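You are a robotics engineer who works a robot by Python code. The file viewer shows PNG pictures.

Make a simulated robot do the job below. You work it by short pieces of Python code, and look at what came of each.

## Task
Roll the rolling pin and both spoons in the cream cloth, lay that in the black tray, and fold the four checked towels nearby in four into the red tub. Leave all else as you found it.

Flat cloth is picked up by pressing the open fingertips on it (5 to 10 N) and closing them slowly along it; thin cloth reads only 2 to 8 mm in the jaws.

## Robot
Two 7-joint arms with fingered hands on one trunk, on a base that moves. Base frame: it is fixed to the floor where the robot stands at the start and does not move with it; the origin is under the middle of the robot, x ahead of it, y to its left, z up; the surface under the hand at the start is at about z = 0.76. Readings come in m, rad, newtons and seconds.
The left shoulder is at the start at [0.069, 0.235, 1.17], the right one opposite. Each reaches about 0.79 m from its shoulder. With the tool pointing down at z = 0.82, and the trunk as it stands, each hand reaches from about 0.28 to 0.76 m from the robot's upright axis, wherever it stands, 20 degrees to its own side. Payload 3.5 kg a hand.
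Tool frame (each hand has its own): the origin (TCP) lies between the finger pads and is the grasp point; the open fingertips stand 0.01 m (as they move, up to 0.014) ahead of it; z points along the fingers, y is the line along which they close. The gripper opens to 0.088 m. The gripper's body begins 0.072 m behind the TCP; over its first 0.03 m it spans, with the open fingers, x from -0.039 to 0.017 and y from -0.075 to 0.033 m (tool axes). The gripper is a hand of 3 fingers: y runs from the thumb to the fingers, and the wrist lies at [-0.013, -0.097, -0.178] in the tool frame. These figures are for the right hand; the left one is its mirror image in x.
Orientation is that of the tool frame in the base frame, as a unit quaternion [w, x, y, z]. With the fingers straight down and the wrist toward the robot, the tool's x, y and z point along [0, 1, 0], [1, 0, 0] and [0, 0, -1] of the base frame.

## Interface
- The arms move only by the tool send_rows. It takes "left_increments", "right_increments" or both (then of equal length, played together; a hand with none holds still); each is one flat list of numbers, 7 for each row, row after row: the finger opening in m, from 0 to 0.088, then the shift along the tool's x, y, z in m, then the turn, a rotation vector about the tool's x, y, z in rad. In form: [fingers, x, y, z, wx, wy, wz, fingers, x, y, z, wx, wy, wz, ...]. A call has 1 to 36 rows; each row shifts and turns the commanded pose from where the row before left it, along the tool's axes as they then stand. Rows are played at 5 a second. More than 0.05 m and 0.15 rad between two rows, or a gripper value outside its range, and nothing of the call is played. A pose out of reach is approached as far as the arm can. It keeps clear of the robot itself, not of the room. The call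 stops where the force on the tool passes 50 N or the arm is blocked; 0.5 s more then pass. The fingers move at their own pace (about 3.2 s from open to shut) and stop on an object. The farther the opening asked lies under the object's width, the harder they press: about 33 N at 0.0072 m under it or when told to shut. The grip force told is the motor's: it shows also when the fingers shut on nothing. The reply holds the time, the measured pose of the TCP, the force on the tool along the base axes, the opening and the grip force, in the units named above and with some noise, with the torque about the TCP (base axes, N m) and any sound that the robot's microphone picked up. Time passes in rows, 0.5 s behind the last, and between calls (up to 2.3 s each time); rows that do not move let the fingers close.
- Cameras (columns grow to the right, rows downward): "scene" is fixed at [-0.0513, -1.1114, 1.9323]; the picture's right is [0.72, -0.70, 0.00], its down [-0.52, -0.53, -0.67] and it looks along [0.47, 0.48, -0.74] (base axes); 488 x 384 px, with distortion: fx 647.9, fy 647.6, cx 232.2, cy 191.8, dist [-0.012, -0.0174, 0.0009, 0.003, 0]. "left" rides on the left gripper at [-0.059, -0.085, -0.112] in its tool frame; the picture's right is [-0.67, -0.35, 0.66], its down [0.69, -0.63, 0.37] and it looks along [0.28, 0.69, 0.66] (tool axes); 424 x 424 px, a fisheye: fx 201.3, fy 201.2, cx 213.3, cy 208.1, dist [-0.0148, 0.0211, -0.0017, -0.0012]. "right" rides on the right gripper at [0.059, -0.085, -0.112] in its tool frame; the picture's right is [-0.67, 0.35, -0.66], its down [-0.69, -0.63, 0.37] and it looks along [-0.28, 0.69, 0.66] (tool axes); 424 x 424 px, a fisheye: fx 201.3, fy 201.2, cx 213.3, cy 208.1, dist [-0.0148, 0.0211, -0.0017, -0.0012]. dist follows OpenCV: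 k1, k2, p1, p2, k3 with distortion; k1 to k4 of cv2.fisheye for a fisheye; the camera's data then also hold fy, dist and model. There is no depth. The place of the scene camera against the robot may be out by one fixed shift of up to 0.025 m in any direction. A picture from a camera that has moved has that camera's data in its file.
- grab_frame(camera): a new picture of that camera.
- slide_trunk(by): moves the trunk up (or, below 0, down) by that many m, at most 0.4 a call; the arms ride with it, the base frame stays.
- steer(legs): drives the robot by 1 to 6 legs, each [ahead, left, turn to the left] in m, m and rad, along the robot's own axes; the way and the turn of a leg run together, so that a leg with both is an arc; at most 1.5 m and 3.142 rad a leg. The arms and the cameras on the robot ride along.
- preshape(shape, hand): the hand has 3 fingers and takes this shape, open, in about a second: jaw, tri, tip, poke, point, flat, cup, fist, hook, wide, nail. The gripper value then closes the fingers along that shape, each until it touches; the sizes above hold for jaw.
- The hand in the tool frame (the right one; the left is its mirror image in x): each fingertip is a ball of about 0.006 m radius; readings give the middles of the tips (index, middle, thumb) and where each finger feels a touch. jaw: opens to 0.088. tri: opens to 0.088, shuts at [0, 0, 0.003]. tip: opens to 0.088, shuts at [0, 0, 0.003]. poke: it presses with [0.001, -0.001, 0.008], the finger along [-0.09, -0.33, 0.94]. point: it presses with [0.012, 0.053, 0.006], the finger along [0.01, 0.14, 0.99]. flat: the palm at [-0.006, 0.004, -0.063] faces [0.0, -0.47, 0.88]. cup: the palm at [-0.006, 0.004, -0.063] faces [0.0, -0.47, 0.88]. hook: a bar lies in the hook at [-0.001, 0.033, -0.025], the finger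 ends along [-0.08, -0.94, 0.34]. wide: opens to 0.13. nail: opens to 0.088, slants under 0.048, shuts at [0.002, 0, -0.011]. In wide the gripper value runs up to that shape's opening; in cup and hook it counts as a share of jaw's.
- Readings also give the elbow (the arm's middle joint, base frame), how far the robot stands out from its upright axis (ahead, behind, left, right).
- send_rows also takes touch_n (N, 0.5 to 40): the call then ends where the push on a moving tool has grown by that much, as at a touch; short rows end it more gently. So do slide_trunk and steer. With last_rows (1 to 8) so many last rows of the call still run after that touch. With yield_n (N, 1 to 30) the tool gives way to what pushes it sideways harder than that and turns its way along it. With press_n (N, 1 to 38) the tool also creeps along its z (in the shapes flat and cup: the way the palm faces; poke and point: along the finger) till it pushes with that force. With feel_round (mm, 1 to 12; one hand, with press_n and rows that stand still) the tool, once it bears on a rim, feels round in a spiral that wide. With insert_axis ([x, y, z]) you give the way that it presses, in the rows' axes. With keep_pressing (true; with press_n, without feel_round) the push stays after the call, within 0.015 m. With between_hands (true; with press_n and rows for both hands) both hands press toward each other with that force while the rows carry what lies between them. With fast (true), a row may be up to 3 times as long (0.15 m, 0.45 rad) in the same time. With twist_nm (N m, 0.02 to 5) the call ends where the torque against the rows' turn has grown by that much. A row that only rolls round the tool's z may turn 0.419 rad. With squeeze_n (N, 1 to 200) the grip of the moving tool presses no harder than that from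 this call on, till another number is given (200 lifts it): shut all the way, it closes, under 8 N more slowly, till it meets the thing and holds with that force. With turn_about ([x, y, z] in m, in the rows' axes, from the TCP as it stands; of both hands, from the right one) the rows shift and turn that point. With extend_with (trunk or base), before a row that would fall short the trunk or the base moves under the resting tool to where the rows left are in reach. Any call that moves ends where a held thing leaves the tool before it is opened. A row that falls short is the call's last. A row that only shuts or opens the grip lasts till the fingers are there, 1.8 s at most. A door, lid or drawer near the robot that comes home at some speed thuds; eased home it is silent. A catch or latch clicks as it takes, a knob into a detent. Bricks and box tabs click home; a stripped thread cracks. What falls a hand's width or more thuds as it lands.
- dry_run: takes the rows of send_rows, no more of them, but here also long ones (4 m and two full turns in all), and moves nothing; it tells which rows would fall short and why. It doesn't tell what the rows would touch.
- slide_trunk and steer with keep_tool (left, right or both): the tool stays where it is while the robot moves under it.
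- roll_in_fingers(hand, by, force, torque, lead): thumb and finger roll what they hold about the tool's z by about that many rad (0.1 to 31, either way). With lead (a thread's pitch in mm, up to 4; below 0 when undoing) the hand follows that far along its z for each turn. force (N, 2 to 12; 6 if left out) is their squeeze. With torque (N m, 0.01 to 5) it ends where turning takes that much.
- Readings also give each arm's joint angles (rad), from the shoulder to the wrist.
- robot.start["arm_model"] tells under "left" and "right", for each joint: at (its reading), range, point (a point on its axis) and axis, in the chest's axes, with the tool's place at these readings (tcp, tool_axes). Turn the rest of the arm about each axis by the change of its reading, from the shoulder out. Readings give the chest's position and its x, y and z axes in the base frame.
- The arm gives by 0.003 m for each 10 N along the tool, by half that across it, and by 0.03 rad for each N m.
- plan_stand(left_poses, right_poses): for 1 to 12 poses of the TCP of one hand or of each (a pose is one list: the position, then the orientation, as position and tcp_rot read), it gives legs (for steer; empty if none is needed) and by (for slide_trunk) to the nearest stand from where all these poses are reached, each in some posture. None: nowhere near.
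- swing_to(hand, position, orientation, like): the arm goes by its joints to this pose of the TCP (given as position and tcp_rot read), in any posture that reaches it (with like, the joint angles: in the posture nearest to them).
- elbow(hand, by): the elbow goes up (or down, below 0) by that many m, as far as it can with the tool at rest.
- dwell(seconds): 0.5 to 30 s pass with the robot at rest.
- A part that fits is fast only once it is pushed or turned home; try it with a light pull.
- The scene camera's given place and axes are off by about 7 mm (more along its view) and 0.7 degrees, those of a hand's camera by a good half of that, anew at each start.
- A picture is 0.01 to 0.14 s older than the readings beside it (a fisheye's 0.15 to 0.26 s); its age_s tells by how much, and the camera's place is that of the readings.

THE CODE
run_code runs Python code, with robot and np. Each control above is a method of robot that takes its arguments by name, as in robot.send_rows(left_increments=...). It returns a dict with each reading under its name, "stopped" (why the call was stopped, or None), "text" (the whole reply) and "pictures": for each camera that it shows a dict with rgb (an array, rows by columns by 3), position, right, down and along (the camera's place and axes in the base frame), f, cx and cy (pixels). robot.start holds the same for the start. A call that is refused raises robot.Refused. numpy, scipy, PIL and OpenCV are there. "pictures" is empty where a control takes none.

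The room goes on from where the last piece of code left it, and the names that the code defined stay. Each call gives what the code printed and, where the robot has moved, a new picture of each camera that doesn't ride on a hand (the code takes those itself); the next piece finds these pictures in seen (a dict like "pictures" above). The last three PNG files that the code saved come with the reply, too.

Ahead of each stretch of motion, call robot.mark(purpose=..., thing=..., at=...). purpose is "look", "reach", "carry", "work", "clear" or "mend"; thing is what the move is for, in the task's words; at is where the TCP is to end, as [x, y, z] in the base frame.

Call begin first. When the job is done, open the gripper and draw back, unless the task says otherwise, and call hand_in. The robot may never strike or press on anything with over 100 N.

Request:
begin()

```text
The code runs in /workdir/runs/start0.
clock: 0.0
left_position: [0.53, -0.0262, 1.0025]
left_tcp_rot: [-0.001, 0.709, 0.705, 0.002]
left_ft_force: [0.0, 0.0, 0.0]
left_ft_torque: [0.0, 0.0, 0.0]
left_finger_gap: 0.0875
left_grip_force: 0.0
left_shape: jaw
left_fingertips: [[-0.0049, 0.0494, 0.0016], [0.0096, 0.0507, 0.0027], [-0.0001, -0.0509, 0.0011]]
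left_joint angles: [1.417, 0.424, -0.96, 1.665, 1.435, -2.124, 2.014]
left_elbow: [0.364, 0.258, 1.108]
right_position: [0.2936, -0.4471, 0.9107]
right_tcp_rot: [0.001, 0.706, 0.708, -0.001]
right_ft_force: [0.0, 0.0, 0.0]
right_ft_torque: [0.0, 0.0, 0.0]
right_finger_gap: 0.0875
right_grip_force: 0.2
right_shape: jaw
right_fingertips: [[0.005, 0.0487, 0.0024], [-0.0096, 0.0502, 0.0027], [0.0002, -0.0495, 0.0008]]
right_joint angles: [-0.883, 1.239, 0.684, 2.34, 1.337, -0.953, 0.674]
right_elbow: [-0.082, -0.516, 1.139]
trunk travel left (down, up): [-0.237, 0.218]
robot x, y, heading: [-0.0007, 0.0017, 0.0]
stands out: [0.59, 0.23, 0.32, 0.58]
chest position: [0.0104, -0.0019, 1.1604]
chest axes: [[0.9918, 0.0003, -0.128], [-0.0001, 1.0, 0.0016], [0.128, -0.0016, 0.9918]]
at 0 s; pictures: scene
```

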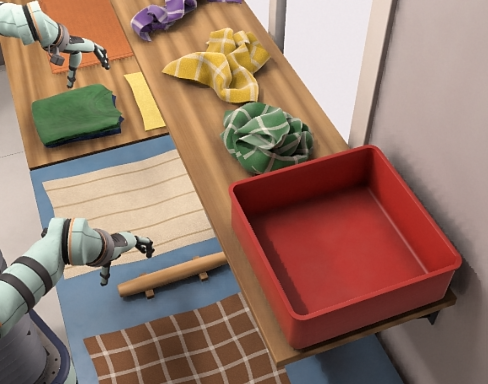

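```python
import numpy as np, cv2
from PIL import Image
print(robot.start.keys())
for k,v in robot.start.items():
    if k not in ('pictures',): print(k, v)
def sv(rgb,name,s=2):
    im=Image.fromarray(rgb); im=im.resize((int(im.width*s),int(im.height*s)),Image.LANCZOS); im.save(name)
P={}
for c in ['scene','left','right']:
    r=robot.grab_frame(camera=c)
    p=r['pictures'][c]; P[c]=p
    print({k:v for k,v in p.items() if k!='rgb'})
    sv(p['rgb'],c+'.png',2.5)
```

```text
dict_keys(['stopped', 'text', 'clock', 'left_position', 'left_tcp_rot', 'left_ft_force', 'left_ft_torque', 'left_finger_gap', 'left_grip_force', 'left_shape', 'left_fingertips', 'left_joint angles', 'left_elbow', 'right_position', 'right_tcp_rot', 'right_ft_force', 'right_ft_torque', 'right_finger_gap', 'right_grip_force', 'right_shape', 'right_fingertips', 'right_joint angles', 'right_elbow', 'trunk travel left (down, up)', 'robot x, y, heading', 'stands out', 'chest position', 'chest axes', 'pictures', 'arm_model'])
stopped None
text clock: 0.0
left_position: [0.53, -0.0262, 1.0025]
left_tcp_rot: [-0.001, 0.709, 0.705, 0.002]
left_ft_force: [0.0, 0.0, 0.0]
left_ft_torque: [0.0, 0.0, 0.0]
left_finger_gap: 0.0875
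left_grip_force: 0.0
left_shape: jaw
left_fingertips: [[-0.0049, 0.0494, 0.0016], [0.0096, 0.0507, 0.0027], [-0.0001, -0.0509, 0.0011]]
left_joint angles: [1.417, 0.424, -0.96, 1.665, 1.435, -2.124, 2.014]
left_elbow: [0.364, 0.258, 1.108]
right_position: [0.2936, -0.4471, 0.9107]
right_tcp_rot: [0.001, 0.706, 0.708, -0.001]
right_ft_force: [0.0, 0.0, 0.0]
right_ft_torque: [0.0, 0.0, 0.0]
right_finger_gap: 0.0875
right_grip_force: 0.2
right_shape: jaw
right_fingertips: [[0.005, 0.0487, 0.0024], [-0.0096, 0.0502, 0.0027], [0.0002, -0.0495, 0.0008]]
right_joint angles: [-0.883, 1.239, 0.684, 2.34, 1.337, -0.953, 0.674]
right_elbow: [-0.082, -0.516, 1.139]
trunk travel left (down, up): [-0.237, 0.218]
robot x, y, heading: [-0.0007, 0.0017, 0.0]
stands out: [0.59, 0.23, 0.32, 0.58]
chest position: [0.0104, -0.0019, 1.1604]
chest axes: [[0.9918, 0.0003, -0.128], [-0.0001, 1.0, 0.0016], [0.128, -0.0016, 0.9918]]
clock 0.0
left_position [0.53, -0.0262, 1.0025]
left_tcp_rot [-0.001, 0.709, 0.705, 0.002]
left_ft_force [0.0, 0.0, 0.0]
left_ft_torque [0.0, 0.0, 0.0]
left_finger_gap 0.0875
left_grip_force 0.0
left_shape jaw
left_fingertips [[-0.0049, 0.0494, 0.0016], [0.0096, 0.0507, 0.0027], [-0.0001, -0.0509, 0.0011]]
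left_joint angles [1.417, 0.424, -0.96, 1.665, 1.435, -2.124, 2.014]
left_elbow [0.364, 0.258, 1.108]
right_position [0.2936, -0.4471, 0.9107]
right_tcp_rot [0.001, 0.706, 0.708, -0.001]
right_ft_force [0.0, 0.0, 0.0]
right_ft_torque [0.0, 0.0, 0.0]
right_finger_gap 0.0875
right_grip_force 0.2
right_shape jaw
right_fingertips [[0.005, 0.0487, 0.0024], [-0.0096, 0.0502, 0.0027], [0.0002, -0.0495, 0.0008]]
right_joint angles [-0.883, 1.239, 0.684, 2.34, 1.337, -0.953, 0.674]
right_elbow [-0.082, -0.516, 1.139]
trunk travel left (down, up) [-0.237, 0.218]
robot x, y, heading [-0.0007, 0.0017, 0.0]
stands out [0.59, 0.23, 0.32, 0.58]
chest position [0.0104, -0.0019, 1.1604]
chest axes [[0.9918, 0.0003, -0.128], [-0.0001, 1.0, 0.0016], [0.128, -0.0016, 0.9918]]
arm_model {'left': {'at': [1.41651, 0.42464, -0.95941, 1.66504, 1.43501, -2.12337, 2.01341], 'range': [[-1.15192, 2.96706], [-0.40143, 2.56563], [-2.56563, 2.56563], [0.03491, 2.51327], [-2.86234, 2.86234], [-2.86234, 2.86234], [-3.00197, 3.00197]], 'point': [[0.0376, 0.1749, 0.0007], [0.0572, 0.2373, 0.0167], [0.1458, 0.2521, 0.007], [0.358, 0.2595, -0.0072], [0.3954, 0.1747, 0.0177], [0.4138, -0.01, 0.0755], [0.4524, -0.0101, 0.0364]], 'axis': [[0.0004, -0.9558, -0.294], [0.1518, -0.2905, 0.9448], [-0.9807, -0.1635, 0.1073], [-0.0535, -0.3034, -0.9514], [-0.0949, 0.95, -0.2976], [-0.9066, 0.3758, -0.1921], [-0.7018, 0.0021, 0.7124]], 'slides': [False, False, False, False, False, False, False], 'tcp': [0.5332, -0.0229, -0.088], 'tool_axes': [[0.005, 1.0, 0.002], [0.9913, -0.0052, 0.1317], [0.1317, 0.0013, -0.9913]]}, 'right': {'at': [-0.88226, 1.23953, 0.6833, 2.34014, 1.3371, -0.95243, 0.67352], 'range': [[-1.15192, 2.96706], [-0.40143, 2.56563], [-2.56563, 2.56563], [0.03491, 2.51327], [-2.86234, 2.86234], [-2.86234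, 2.86234], [-3.00197, 3.00197]], 'point': [[0.0375, -0.1711, 0.0013], [0.0221, -0.2363, 0.0083], [-0.0191, -0.316, -0.0025], [-0.0895, -0.5146, -0.0319], [0.0061, -0.5143, -0.0397], [0.1915, -0.4562, -0.0446], [0.23, -0.4563, -0.0838]], 'axis': [[-0.0008, -0.9549, 0.2971], [-0.6368, 0.2295, 0.7361], [-0.4556, -0.8822, -0.1191], [0.0803, -0.174, 0.9815], [0.9538, 0.2993, -0.025], [0.7369, -0.6755, 0.0242], [0.7, -0.0024, -0.7141]], 'slides': [False, False, False, False, False, False, False], 'tcp': [0.3105, -0.4441, -0.2084], 'tool_axes': [[-0.0016, 1.0, -0.0049], [0.9916, 0.0022, 0.1293], [0.1293, -0.0046, -0.9916]]}}
{'position': array([-0.0513, -1.1114,  1.9323]), 'right': array([ 0.7157, -0.6984,  0.    ]), 'down': array([-0.5157, -0.5284, -0.6744]), 'along': array([ 0.471 ,  0.4826, -0.7384]), 'f': 647.9, 'cx': 232.2, 'cy': 191.8, 'fy': 647.6, 'dist': array([-0.012 , -0.0174,  0.0009,  0.003 ,  0.    ]), 'model': 'radial', 'age_s': 0.082}
{'position': array([ 0.4447, -0.0847,  1.1151]), 'right': array([-0.3504, -0.6653, -0.6594]), 'down': array([-0.6267,  0.6897, -0.3629]), 'along': array([ 0.6961,  0.2861, -0.6585]), 'f': 201.3, 'cx': 213.3, 'cy': 208.1, 'fy': 201.2, 'dist': array([-0.0148,  0.0211, -0.0017, -0.0012]), 'model': 'fisheye', 'age_s': 0.224}
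{'position': array([ 0.2083, -0.3888,  1.0223]), 'right': array([ 0.3523, -0.6678,  0.6556]), 'down': array([-0.6273, -0.6884, -0.3641]), 'along': array([ 0.6945, -0.283 , -0.6614]), 'f': 201.3, 'cx': 213.3, 'cy': 208.1, 'fy': 201.2, 'dist': array([-0.0148,  0.0211, -0.0017, -0.0012]), 'model': 'fisheye', 'age_s': 0.209}
at 0 s; pictures: scene.png, left.png, right.png
```

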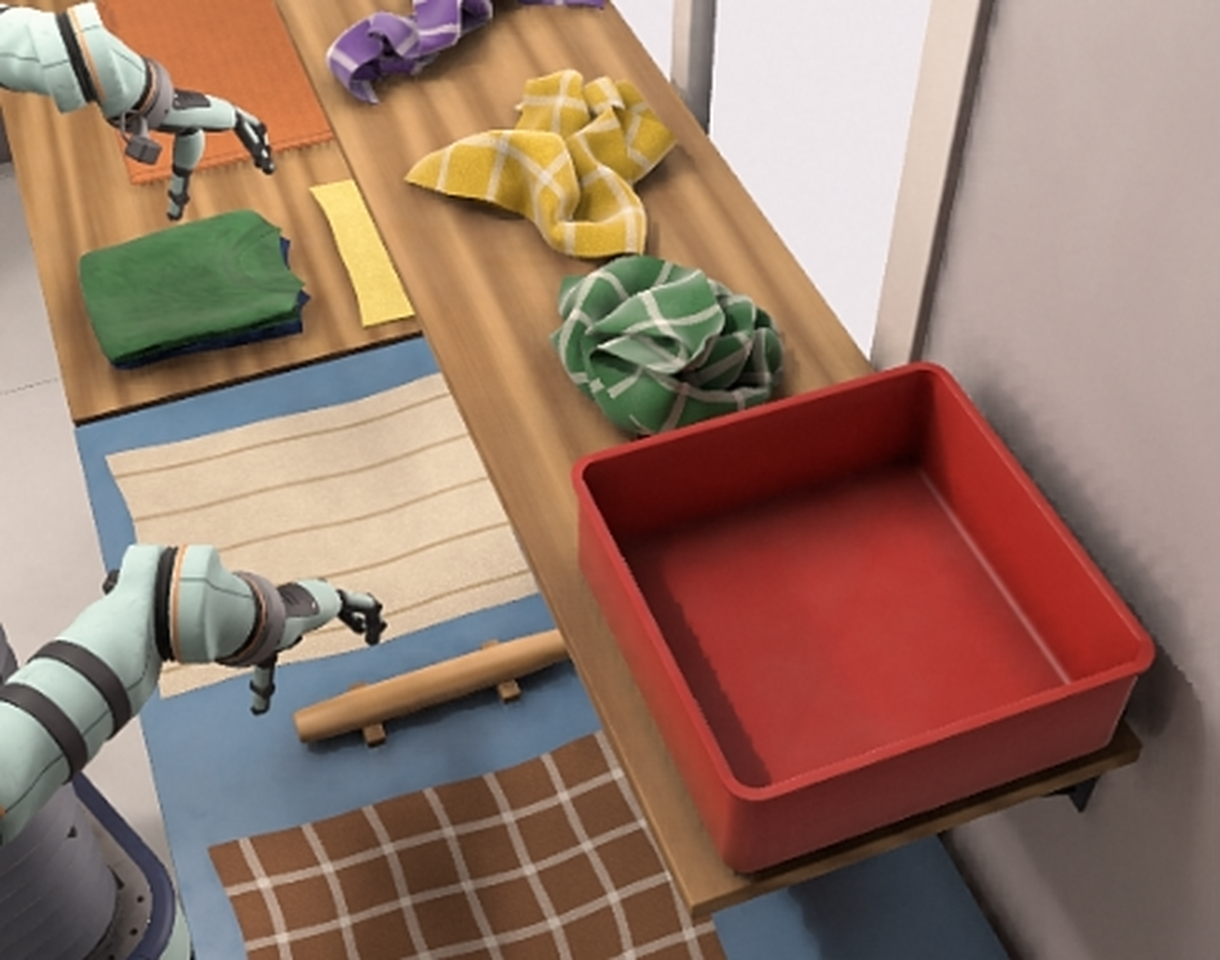

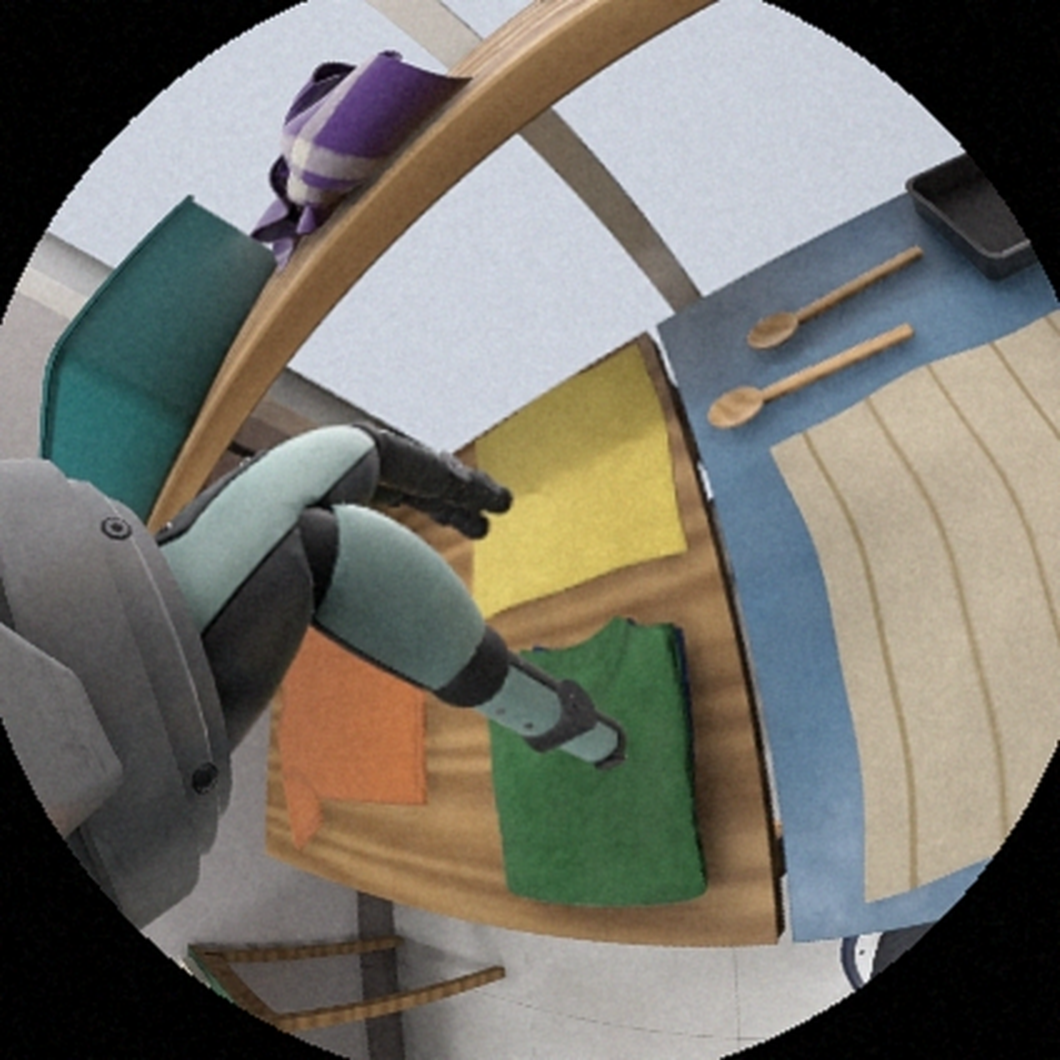

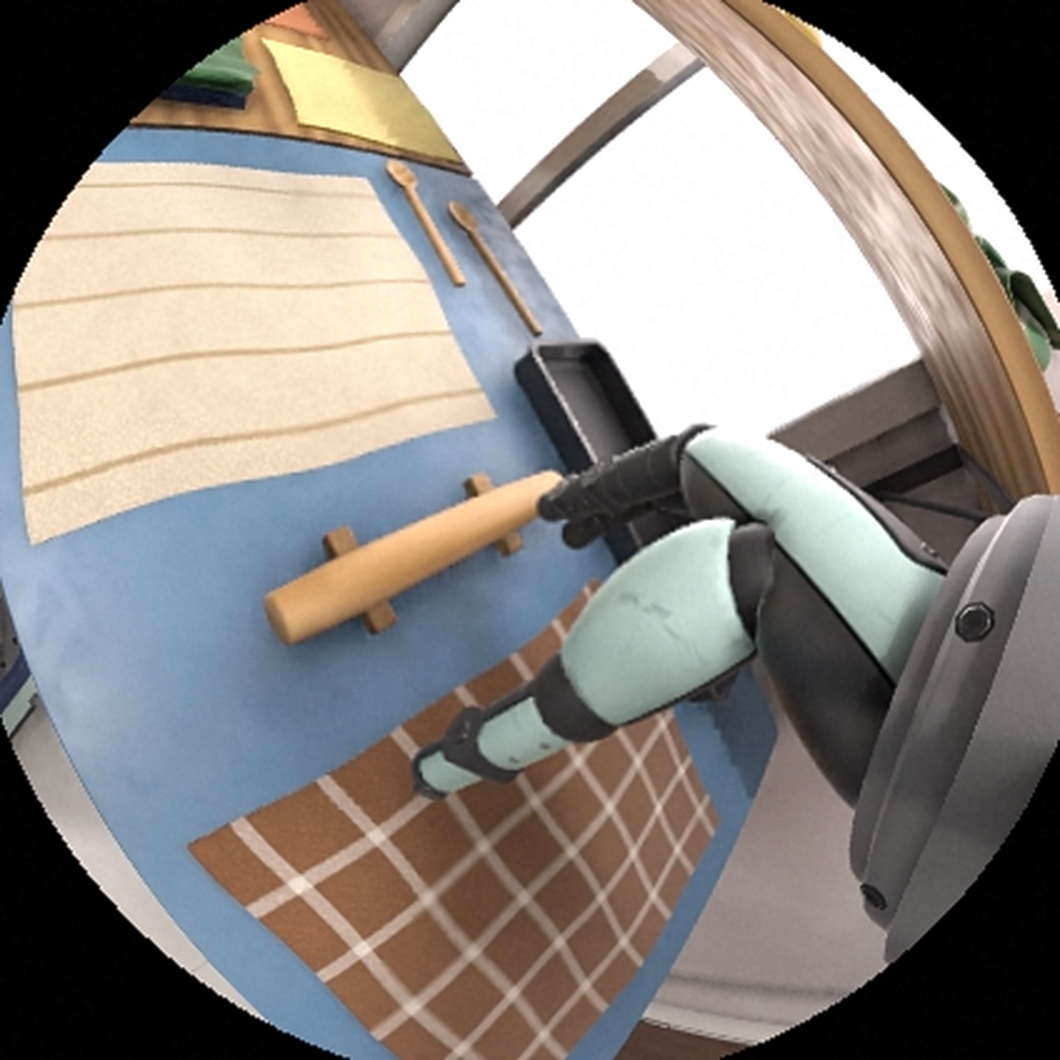

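```python
from scipy.spatial.transform import Rotation as Rot
np.set_printoptions(precision=4,suppress=True,linewidth=150)
def camR(p): return np.stack([p['right'],p['down'],p['along']])
def proj(p,X):
    X=np.asarray(X,float); sh=X.shape[:-1]; X=X.reshape(-1,3)
    c=(X-p['position'])@camR(p).T
    d=p['dist']
    if p['model']=='fisheye':
        r=np.hypot(c[:,0],c[:,1]); th=np.arctan2(r,c[:,2])
        td=th*(1+d[0]*th**2+d[1]*th**4+d[2]*th**6+d[3]*th**8)
        s=td/np.maximum(r,1e-9)
        u=p['f']*c[:,0]*s+p['cx']; v=p['fy']*c[:,1]*s+p['cy']
        bad=th>1.35
    else:
        x=c[:,0]/c[:,2]; y=c[:,1]/c[:,2]; r2=x*x+y*y
        k=1+d[0]*r2+d[1]*r2**2+d[4]*r2**3
        u=p['f']*(x*k+2*d[2]*x*y+d[3]*(r2+2*x*x))+p['cx']; v=p['fy']*(y*k+d[2]*(r2+2*y*y)+2*d[3]*x*y)+p['cy']
        bad=(c[:,2]<=0)|(r2>1)
    u[bad]=-1e4; v[bad]=-1e4
    return np.stack([u,v],-1).reshape(sh+(2,))
def ray(p,uv):
    K=np.array([[p['f'],0,p['cx']],[0,p['fy'],p['cy']],[0,0,1]])
    if p['model']=='fisheye':
        x=(uv[0]-p['cx'])/p['f']; y=(uv[1]-p['cy'])/p['fy']; td=np.hypot(x,y); th=td; d=p['dist']
        for i in range(20): th=td/(1+d[0]*th**2+d[1]*th**4+d[2]*th**6+d[3]*th**8)
        c=np.array([x/td*np.sin(th),y/td*np.sin(th),np.cos(th)])
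    else:
        n=cv2.undistortPoints(np.array([[uv]],float),K,np.array(p['dist']))[0,0]
        c=np.array([n[0],n[1],1]); c/=np.linalg.norm(c)
    return camR(p).T@c
def bp(p,uv,z,s=1):
    uv=(np.array(uv,float)+0.5)/s-0.5
    d=ray(p,uv); return p['position']+d*(z-p['position'][2])/d[2]
def tri(obs,s=1):
    A=np.zeros((3,3)); b=np.zeros(3); L=[]
    for p,uv in obs:
        uv=(np.array(uv,float)+0.5)/s-0.5
        d=ray(p,uv); M=np.eye(3)-np.outer(d,d); A+=M; b+=M@p['position']; L.append((M,p['position']))
    X=np.linalg.solve(A,b); return X,[round(float(np.linalg.norm(M@(X-o))),4) for M,o in L]
def ortho(p,z,xr,yr,res=0.001,grid=0.05,name=None):
    # up = +x, left = +y
    xs=np.arange(xr[1],xr[0],-res); ys=np.arange(yr[1],yr[0],-res)
    X,Y=np.meshgrid(xs,ys,indexing='ij')
    uv=proj(p,np.stack([X,Y,np.full_like(X,z)],-1)).astype(np.float32)
    im=cv2.remap(np.ascontiguousarray(p['rgb']),uv[...,0],uv[...,1],cv2.INTER_CUBIC)
    if grid:
        ov=im.copy()
        for gx in np.arange(np.ceil(xr[0]/grid)*grid,xr[1],grid):
            r=int(round((xr[1]-gx)/res)); cv2.line(ov,(0,r),(im.shape[1],r),(0,255,255),1)
        for gy in np.arange(np.ceil(yr[0]/grid)*grid,yr[1],grid):
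            c=int(round((yr[1]-gy)/res)); cv2.line(ov,(c,0),(c,im.shape[0]),(0,255,255),1)
        im=cv2.addWeighted(im,0.72,ov,0.28,0)
        for gx in np.arange(np.ceil(xr[0]/grid)*grid,xr[1],grid):
            r=int(round((xr[1]-gx)/res)); cv2.putText(im,'%.2f'%gx,(2,r-2),0,0.38,(255,255,0),1)
        for gy in np.arange(np.ceil(yr[0]/grid)*grid,yr[1],grid):
            c=int(round((yr[1]-gy)/res)); cv2.putText(im,'%.2f'%gy,(c-18,12),0,0.38,(255,255,0),1)
    if name: Image.fromarray(im).save(name)
    return im
P0=dict(P)
ortho(P['scene'],0.76,(0.15,1.0),(-1.0,0.5),0.00125,name='a.png')
ortho(P['left'],0.76,(0.15,1.0),(-0.7,0.8),0.00125,name='b.png')
ortho(P['right'],0.76,(0.15,1.0),(-1.1,0.4),0.00125,name='c.png')
```

```text
at 0 s; pictures: a.png, b.png, c.png
```

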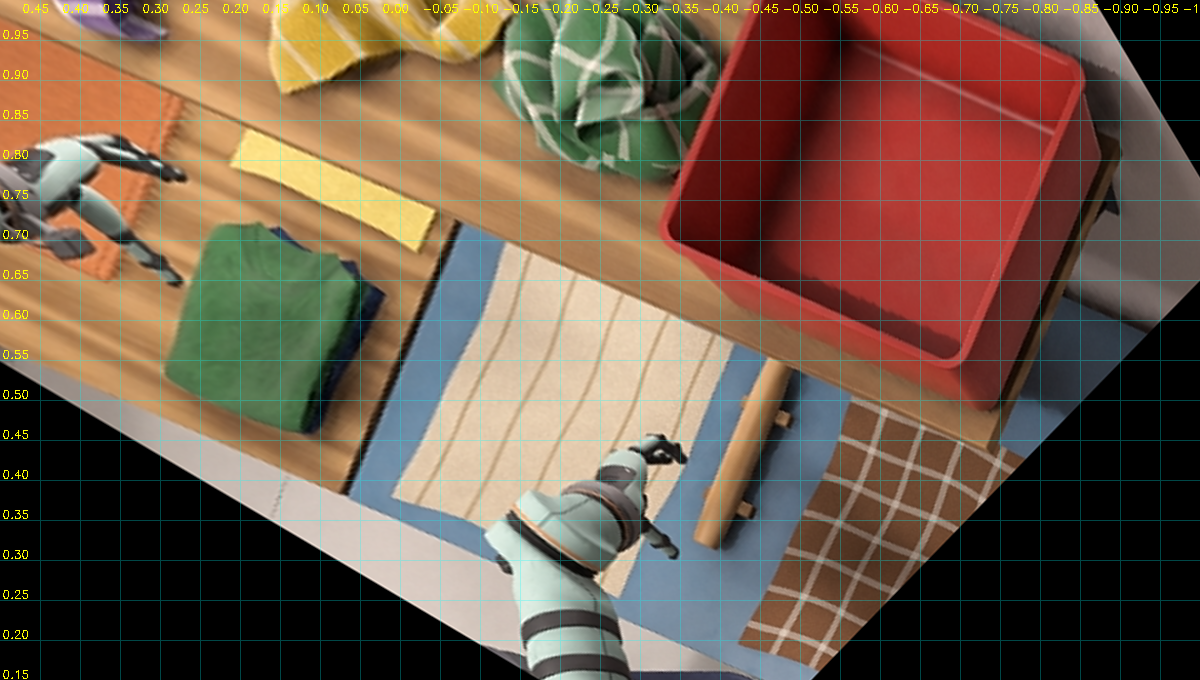

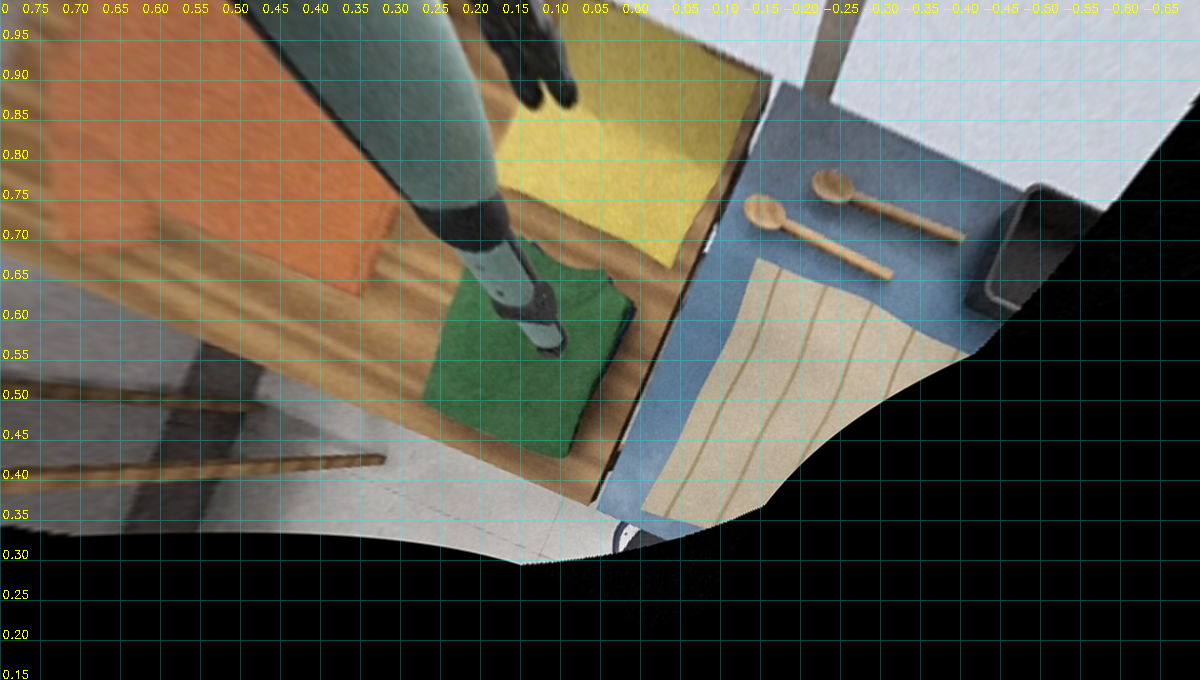

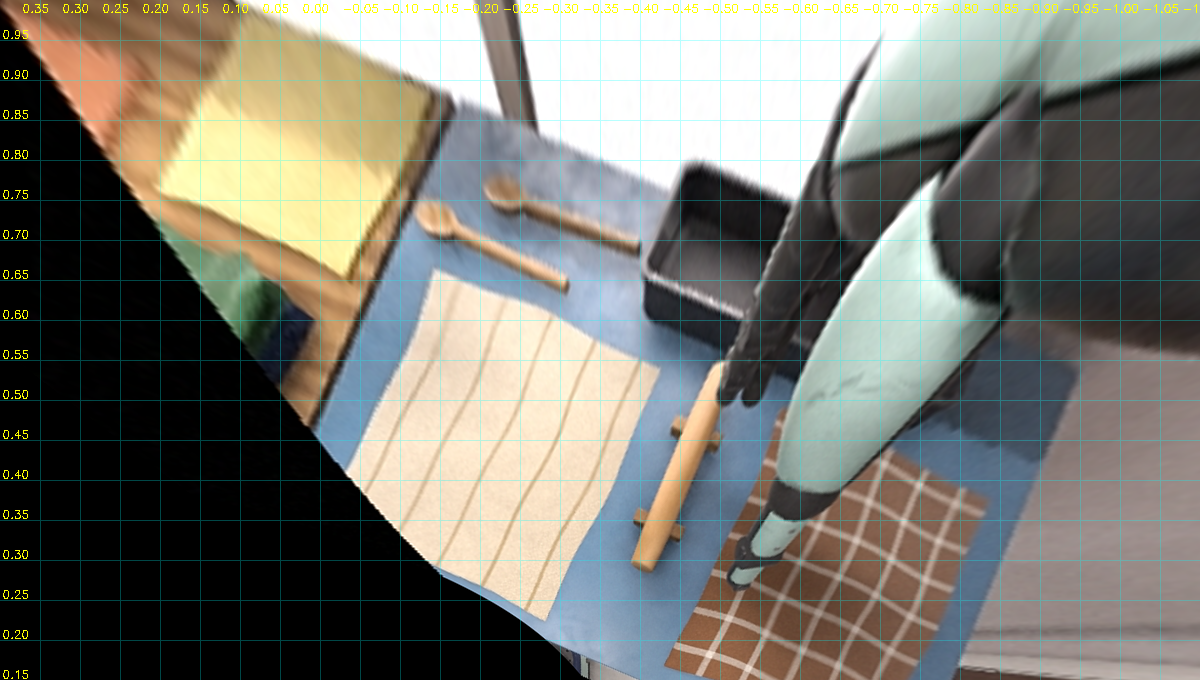

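```python
S,L,R_=P['scene'],P['left'],P['right']
print('cream FL',tri([(L,(771,449)),(R_,(369,178))],2.5))
print('cream NL',tri([(L,(866,901)),(S,(106,456))],2.5))
print('cream NR',tri([(R_,(31,544)),(S,(162,696))],2.5))
print('brown NL',tri([(R_,(189,846)),(S,(209,848))],2.5))
print('pin near',tri([(R_,(279,617)),(S,(301,726))],2.5))
print('yellow cloth corner',tri([(L,(686,552)),(S,(364,326)),(R_,(300,122))],2.5))
print('yellow cloth corner2',tri([(L,(480,618)),(S,(310,188)),(R_,(262,39))],2.5))
print('spoon1 end',tri([(L,(912,331)),(R_,(461,285))],2.5))
print('spoon2 end',tri([(L,(920,252)),(R_,(539,334))],2.5))
print('purple tip',tri([(L,(472,78)),(S,(377,103))],2.5))
print('tablecorner',tri([(L,(792,941)),(S,(75,428))],2.5))
# hand check in scene
for h in ['left','right']:
    pos=np.array(robot.start[h+'_position']); q=robot.start[h+'_tcp_rot']; Rm=Rot.from_quat([q[1],q[2],q[3],q[0]]).as_matrix()
    tips=pos+np.array(robot.start[h+'_fingertips'])@Rm.T
    print(h,(proj(S,tips)+0.5)*2.5-0.5, (proj(P[h],tips)+.5)*2.5-.5)
```

```text
cream FL (array([ 0.6731, -0.1443,  0.7599]), [0.0035, 0.0035])
cream NL (array([ 0.3711, -0.0077,  0.7803]), [0.0025, 0.0025])
cream NR (array([ 0.228 , -0.3171,  0.8331]), [0.01, 0.01])
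brown NL (array([ 0.1823, -0.4315,  0.7826]), [0.0107, 0.0107])
pin near (array([ 0.3003, -0.4001,  0.7853]), [0.0139, 0.0139])
yellow cloth corner (array([ 0.6699, -0.0295,  0.7604]), [0.0082, 0.0136, 0.0094])
yellow cloth corner2 (array([0.7785, 0.1984, 0.7598]), [0.0133, 0.0127, 0.014])
spoon1 end (array([ 0.6498, -0.3099,  0.7588]), [0.0027, 0.0027])
spoon2 end (array([ 0.6987, -0.4005,  0.7574]), [0.0015, 0.0015])
purple tip (array([ 0.6511, -0.1396,  1.1084]), [0.0087, 0.0087])
tablecorner (array([0.3706, 0.0455, 0.7812]), [0.0017, 0.0017])
left [[256.6068 193.1488]
 [248.7126 186.5908]
 [163.4281 238.2205]] [[513.8075 504.0977]
 [489.5065 529.7476]
 [628.6346 759.1004]]
right [[343.6351 651.5312]
 [356.9805 661.4912]
 [245.4041 727.9614]] [[555.8116 504.7486]
 [582.0211 529.6015]
 [445.7636 753.8205]]
at 0 s; pictures: none, as the robot has not moved
```

```python
def grab(c,n=4):
    ps=[robot.grab_frame(camera=c)['pictures'][c] for i in range(n)]
    p=dict(ps[-1]); p['rgb']=np.clip(np.mean([q['rgb'].astype(float) for q in ps],0)+.5,0,255).astype(np.uint8); return p
def crop(p,box,s,name=None,marks=None,tick=10):
    x0,y0,x1,y1=box
    im=np.array(Image.fromarray(p['rgb']).crop(box).resize((int((x1-x0)*s),int((y1-y0)*s)),Image.BICUBIC))
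    if tick:
        for x in range((x0//tick+1)*tick,x1,tick):
            c=int((x-x0+.5)*s); cv2.line(im,(c,0),(c,6),(255,255,0),1); 
            if x%(2*tick)==0: cv2.putText(im,str(x),(c-12,18),0,0.4,(255,255,0),1)
        for y in range((y0//tick+1)*tick,y1,tick):
            c=int((y-y0+.5)*s); cv2.line(im,(0,c),(6,c),(255,255,0),1); 
            if y%(2*tick)==0: cv2.putText(im,str(y),(8,c+4),0,0.4,(255,255,0),1)
    if marks is not None:
        for u,v in np.array(marks).reshape(-1,2):
            cv2.circle(im,(int((u-x0+.5)*s),int((v-y0+.5)*s)),3,(255,0,255),-1)
    if name: Image.fromarray(im).save(name)
    return im
P0={c:grab(c,6) for c in ['scene','left','right']}
def q2R(q): return Rot.from_quat([q[1],q[2],q[3],q[0]]).as_matrix()
def tipsW(r,h): return np.array(r[h+'_position'])+np.array(r[h+'_fingertips'])@q2R(r[h+'_tcp_rot']).T
st=robot.start
a=crop(P0['scene'],(40,20,130,110),7,marks=proj(P0['scene'],tipsW(st,'left')))
b=crop(P0['scene'],(80,215,170,305),7,marks=proj(P0['scene'],tipsW(st,'right')))
Image.fromarray(np.hstack([a,b])).save('a.png')
a=crop(P0['left'],(150,170,290,330),4.5,marks=proj(P0['left'],tipsW(st,'left')))
b=crop(P0['right'],(140,170,280,330),4.5,marks=proj(P0['right'],tipsW(st,'right')))
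Image.fromarray(np.hstack([a,b])).save('b.png')
sv(P0['scene']['rgb'],'c.png',3)
```

```text
at 0 s; pictures: a.png, b.png, c.png
```

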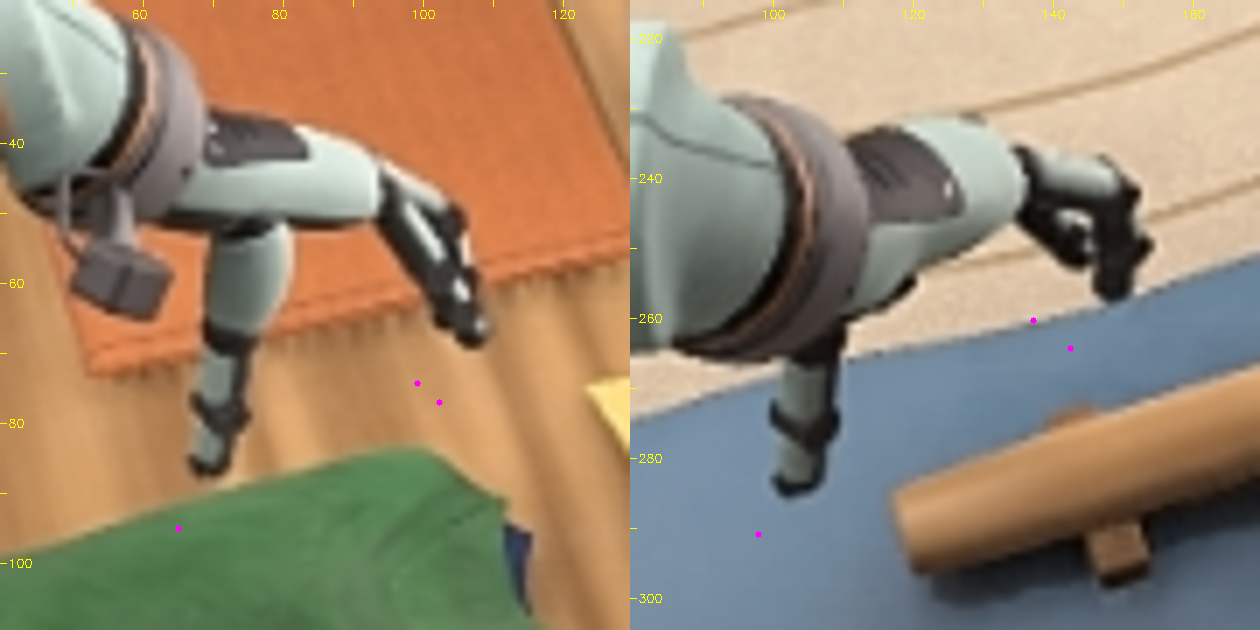

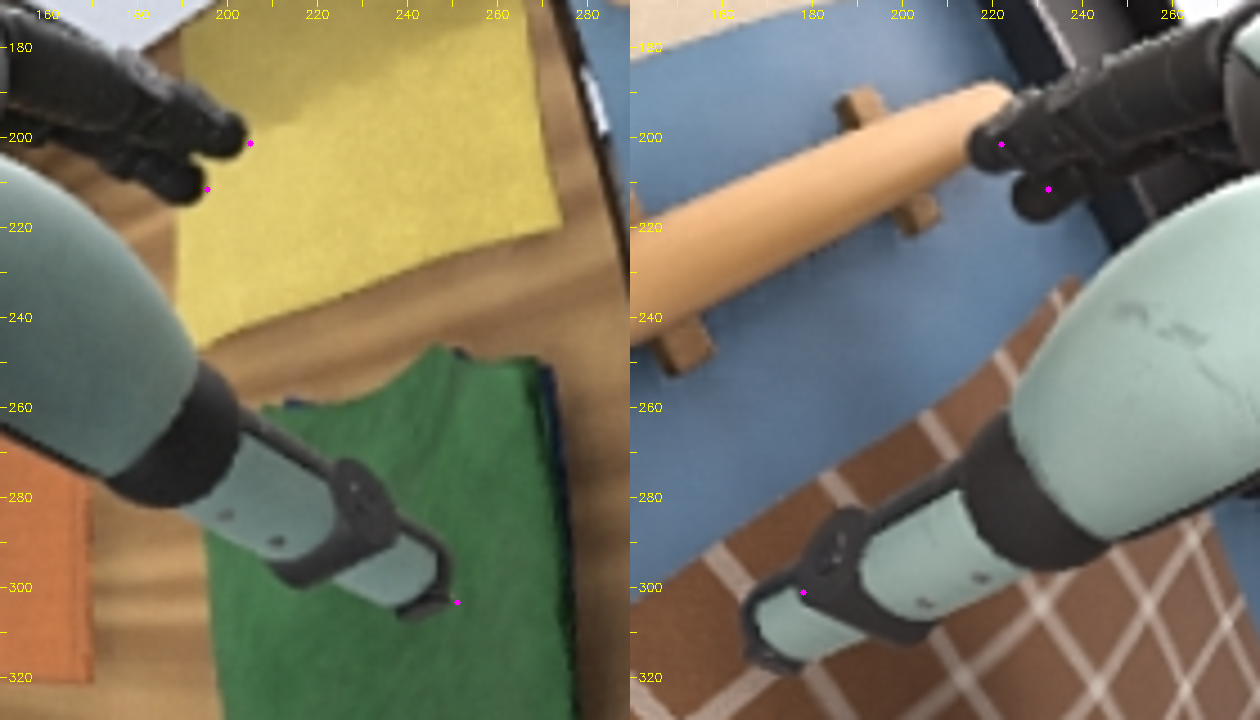

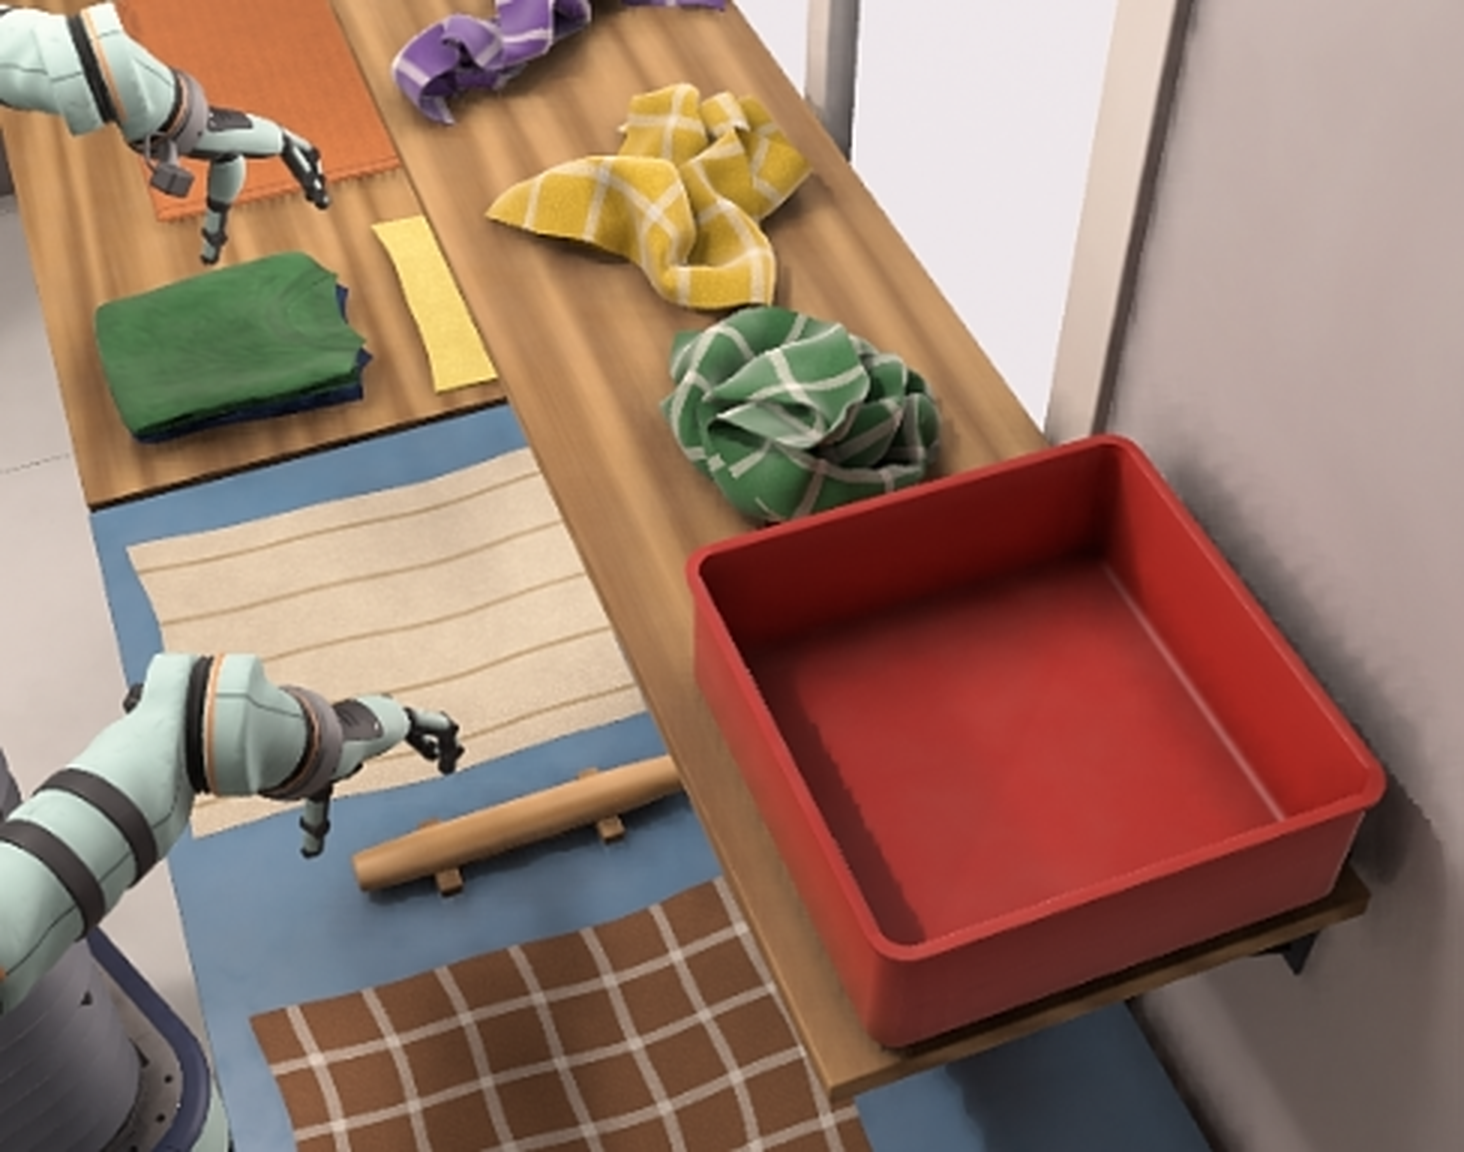

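```python
from scipy.optimize import least_squares
CAL={'scene':np.zeros(6),'left':np.zeros(6),'right':np.zeros(6)}
def corr(p,c,cal=None):
    x=(cal or CAL)[c]; Rm=camR(p)
    q=dict(p); q['position']=p['position']+Rm.T@x[:3]
    R2=Rot.from_rotvec(x[3:]).as_matrix()@Rm
    q['right'],q['down'],q['along']=R2; return q
def u25(*a): return (np.array(a,float)+.5)/2.5-.5
tl,tr=tipsW(st,'left'),tipsW(st,'right')
KN=[(P0['scene'],'scene',tl[2],(69.7,84.7),1),(P0['scene'],'scene',tl[0],(106.7,66.5),1),(P0['scene'],'scene',tr[2],(103.3,282.3),1),(P0['scene'],'scene',tr[1],(148.5,254.7),1),
 (P0['left'],'left',tl[0],(199,199.5),1.5),(P0['left'],'left',tl[1],(190,210),1.5),(P0['left'],'left',tl[2],(242,299.5),3),
 (P0['right'],'right',tr[0],(219.5,202.5),1.5),(P0['right'],'right',tr[1],(229.5,213),1.5),(P0['right'],'right',tr[2],(172,311),3)]
def o0(c,*a): return (P0[c],c,u25(*a))
TP=[([o0('left',771,449),o0('right',369,178)],0.002),
([o0('left',866,901),o0('scene',106,456)],0.002),
([o0('right',31,544),o0('scene',162,696)],0.002),
([o0('right',189,846),o0('scene',209,848)],0.002),
([o0('right',279,617),o0('scene',301,726)],None),
([o0('left',686,552),o0('scene',364,326)],0.002),
([o0('left',480,618),o0('scene',310,188),o0('right',262,39)],0.002),
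([o0('left',912,331),o0('right',461,285)],None),
([o0('left',920,252),o0('right',539,334)],None),
([o0('left',792,941),o0('scene',75,428)],0.0),
([o0('left',425,803),o0('scene',131,184)],0.002),
]
def BA(verbose=True,zprior=(0.76,0.005)):
    X0=[tri([(p,uv) for p,c,uv in ob])[0] for ob,z in TP]
    def f(x):
        cal={'scene':x[:6],'left':x[6:12],'right':x[12:18]}; zt=x[18]; r=[]
        r+=list(x[:3]/0.015)+list(x[3:6]/0.009)+list(x[6:9]/0.003)+list(x[9:12]/0.005)+list(x[12:15]/0.003)+list(x[15:18]/0.005)+[(zt-zprior[0])/zprior[1]]
        for p,c,X,uv,s in KN: r+=list((proj(corr(p,c,cal),X)-uv)/s)
        for i,(ob,z) in enumerate(TP):
            X=x[19+3*i:22+3*i]
            for p,c,uv in ob: r+=list((proj(corr(p,c,cal),X)-uv)/0.8)
            if z is not None: r.append((X[2]-zt-z)/0.0015)
        return np.array(r)
    s=least_squares(f,np.r_[np.zeros(18),0.76,np.ravel(X0)],loss='soft_l1',x_scale=0.01)
    x=s.x; CAL.update({'scene':x[:6],'left':x[6:12],'right':x[12:18]})
    if verbose: print(CAL,'zt',x[18]); print(np.round(s.fun,1)); print(x[19:].reshape(-1,3))
    return x
x=BA()
```

```text
{'scene': array([-0.0102,  0.0107,  0.0093,  0.0074,  0.0016, -0.0027]), 'left': array([ 0.0052,  0.0005, -0.0042,  0.0059, -0.0022,  0.0063]), 'right': array([ 0.0023, -0.002 ,  0.0074,  0.0028, -0.0025, -0.0017])} zt 0.7585324218533728
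[-0.7  0.7  0.6  0.8  0.2 -0.3  1.7  0.2 -1.4  1.2 -0.4  1.3  0.8 -0.7  2.5  0.6 -0.5 -0.3 -0.3 -0.6  0.5 -0.2  0.5  0.4 -1.  -0.1 -0.   0.3  0.1
  0.1 -0.2 -0.3 -0.1 -0.2  0.4  0.5  0.2  0.1 -0.8  0.  -0.3 -0.4 -0.1 -0.1  0.2  0.2  0.2 -0.4 -0.2  0.1 -0.3 -0.2  0.8  0.1 -0.2  0.1  0.3 -0.
  0.   0.1 -0.1 -0.2  0.2  0.  -0.2 -0.2 -0.1 -0.1 -1.   2.5  1.1  0.8  0.4  0.7  0.4  0.   0.1  0.1 -0.  -0.  -0.1 -0.1  0.   0.2  0.  -0.1 -0.5
 -0.2  0.6  0.  -0.1 -0.7 -0. ]
[[ 0.6696 -0.1507  0.7604]
 [ 0.3575 -0.0077  0.7602]
 [ 0.2324 -0.2847  0.7608]
 [ 0.1767 -0.4324  0.7606]
 [ 0.2945 -0.403   0.7785]
 [ 0.6556 -0.0404  0.7604]
 [ 0.7595  0.1805  0.7611]
 [ 0.6457 -0.3146  0.7608]
 [ 0.6943 -0.4038  0.7596]
 [ 0.357   0.049   0.7583]
 [ 0.6181  0.3403  0.7605]]
at 0 s; pictures: none, as the robot has not moved
```

```python
S,L,R_=[corr(P0[c],c) for c in ['scene','left','right']]
e1=bp(S,(90,513),0.759,3); e2=bp(S,(229,1148),0.759,3); e0=bp(S,(2,110),0.759,3)
print(e0,e1,e2, np.degrees(np.arctan2(*(e1-e2)[:2])), np.degrees(np.arctan2(*(e0-e2)[:2])))
for z in (1.08,1.10,1.12):
    s1=bp(S,(330,0),z,3); s2=bp(S,(830,1088),z,3); s3=bp(S,(1368,897),z,3); s4=bp(S,(730,0),z,3)
    print(z,s1,s2,s3,s4,np.degrees(np.arctan2(*(s1-s2)[:2])))
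print(tri([(L,u25(472,78)),(S,(np.array([450,124])+.5)/3-.5)]))
```

```text
[0.6074 0.6107 0.759 ] [0.3564 0.0476 0.759 ] [ 0.1118 -0.4977  0.759 ] 24.162697963931993 24.088920293940298
1.08 [0.6885 0.0827 1.08  ] [ 0.2842 -0.8386  1.08  ] [ 0.5546 -0.9567  1.08  ] [ 0.914  -0.1422  1.08  ] 23.692850435222514
1.1 [0.6707 0.0544 1.1   ] [ 0.276 -0.845  1.1  ] [ 0.5399 -0.9603  1.1   ] [ 0.8908 -0.1652  1.1   ] 23.69285043522251
1.12 [0.6528 0.026  1.12  ] [ 0.2678 -0.8514  1.12  ] [ 0.5253 -0.9638  1.12  ] [ 0.8676 -0.1882  1.12  ] 23.692850435222507
(array([ 0.63  , -0.1425,  1.1016]), [0.0008, 0.0008])
at 0 s; pictures: none, as the robot has not moved
```

```python
TH=np.radians(-24.1)
RT=Rot.from_euler('z',TH).as_matrix()   # table frame -> base
def W(*a): 
    a=np.array(a[0] if len(a)==1 else a,float); return a@RT.T
def T(X): return np.asarray(X,float)@RT
def ortho(p,z,xr,yr,res=0.001,grid=0.05,name=None):
    xs=xr[1]-res*np.arange(int(round((xr[1]-xr[0])/res))); ys=yr[1]-res*np.arange(int(round((yr[1]-yr[0])/res)))
    X,Y=np.meshgrid(xs,ys,indexing='ij')
    uv=proj(p,W(np.stack([X,Y,np.full_like(X,z)],-1))).astype(np.float32)
    im=cv2.remap(np.ascontiguousarray(p['rgb']),uv[...,0],uv[...,1],cv2.INTER_CUBIC)
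    if grid:
        ov=im.copy()
        gxs=np.arange(np.ceil(xr[0]/grid-1e-6)*grid,xr[1]-1e-6,grid); gys=np.arange(np.ceil(yr[0]/grid-1e-6)*grid,yr[1]-1e-6,grid)
        for gx in gxs:
            r=int(round((xr[1]-gx)/res)); cv2.line(ov,(0,r),(im.shape[1],r),(0,255,255),1)
        for gy in gys:
            c=int(round((yr[1]-gy)/res)); cv2.line(ov,(c,0),(c,im.shape[0]),(0,255,255),1)
        im=cv2.addWeighted(im,0.72,ov,0.28,0)
        for gx in gxs:
            r=int(round((xr[1]-gx)/res)); cv2.putText(im,'%.2f'%gx,(2,r-2),0,0.38,(255,0,255),1)
        for gy in gys:
            c=int(round((yr[1]-gy)/res)); cv2.putText(im,'%.2f'%gy,(c-18,12),0,0.38,(255,0,255),1)
    if name: Image.fromarray(im).save(name)
    return im
ortho(S,1.10,(0.45,0.95),(-0.75,0.55),0.001,name='a.png')
ortho(L,0.76,(0.25,0.95),(-0.3,0.9),0.001,name='b.png')
ortho(R_,0.76,(0.25,0.95),(-0.75,0.35),0.001,name='c.png')
for z in (1.19,1.2,1.21,1.22):
    print(z,[T(bp(S,u,z,3))[:2] for u in [(684,556),(1120,428),(1394,790),(880,968)]])
print('tub bottom',[T(bp(S,u,1.10,3))[:2] for u in [(1105,562),(1335,900),(885,1050)]])
```

```text
1.19 [array([ 0.62  , -0.4025]), array([ 0.8729, -0.3963]), array([ 0.8747, -0.6525]), array([ 0.6167, -0.6559])]
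1.2 [array([ 0.617 , -0.4112]), array([ 0.8663, -0.405 ]), array([ 0.8681, -0.6577]), array([ 0.6136, -0.6611])]
1.21 [array([ 0.6139, -0.4199]), array([ 0.8598, -0.4138]), array([ 0.8616, -0.6629]), array([ 0.6106, -0.6662])]
1.22 [array([ 0.6108, -0.4285]), array([ 0.8532, -0.4225]), array([ 0.855 , -0.6682]), array([ 0.6076, -0.6714])]
tub bottom [array([ 0.8705, -0.4124]), array([ 0.8688, -0.6519]), array([ 0.6284, -0.6498])]
at 0 s; pictures: a.png, b.png, c.png
```

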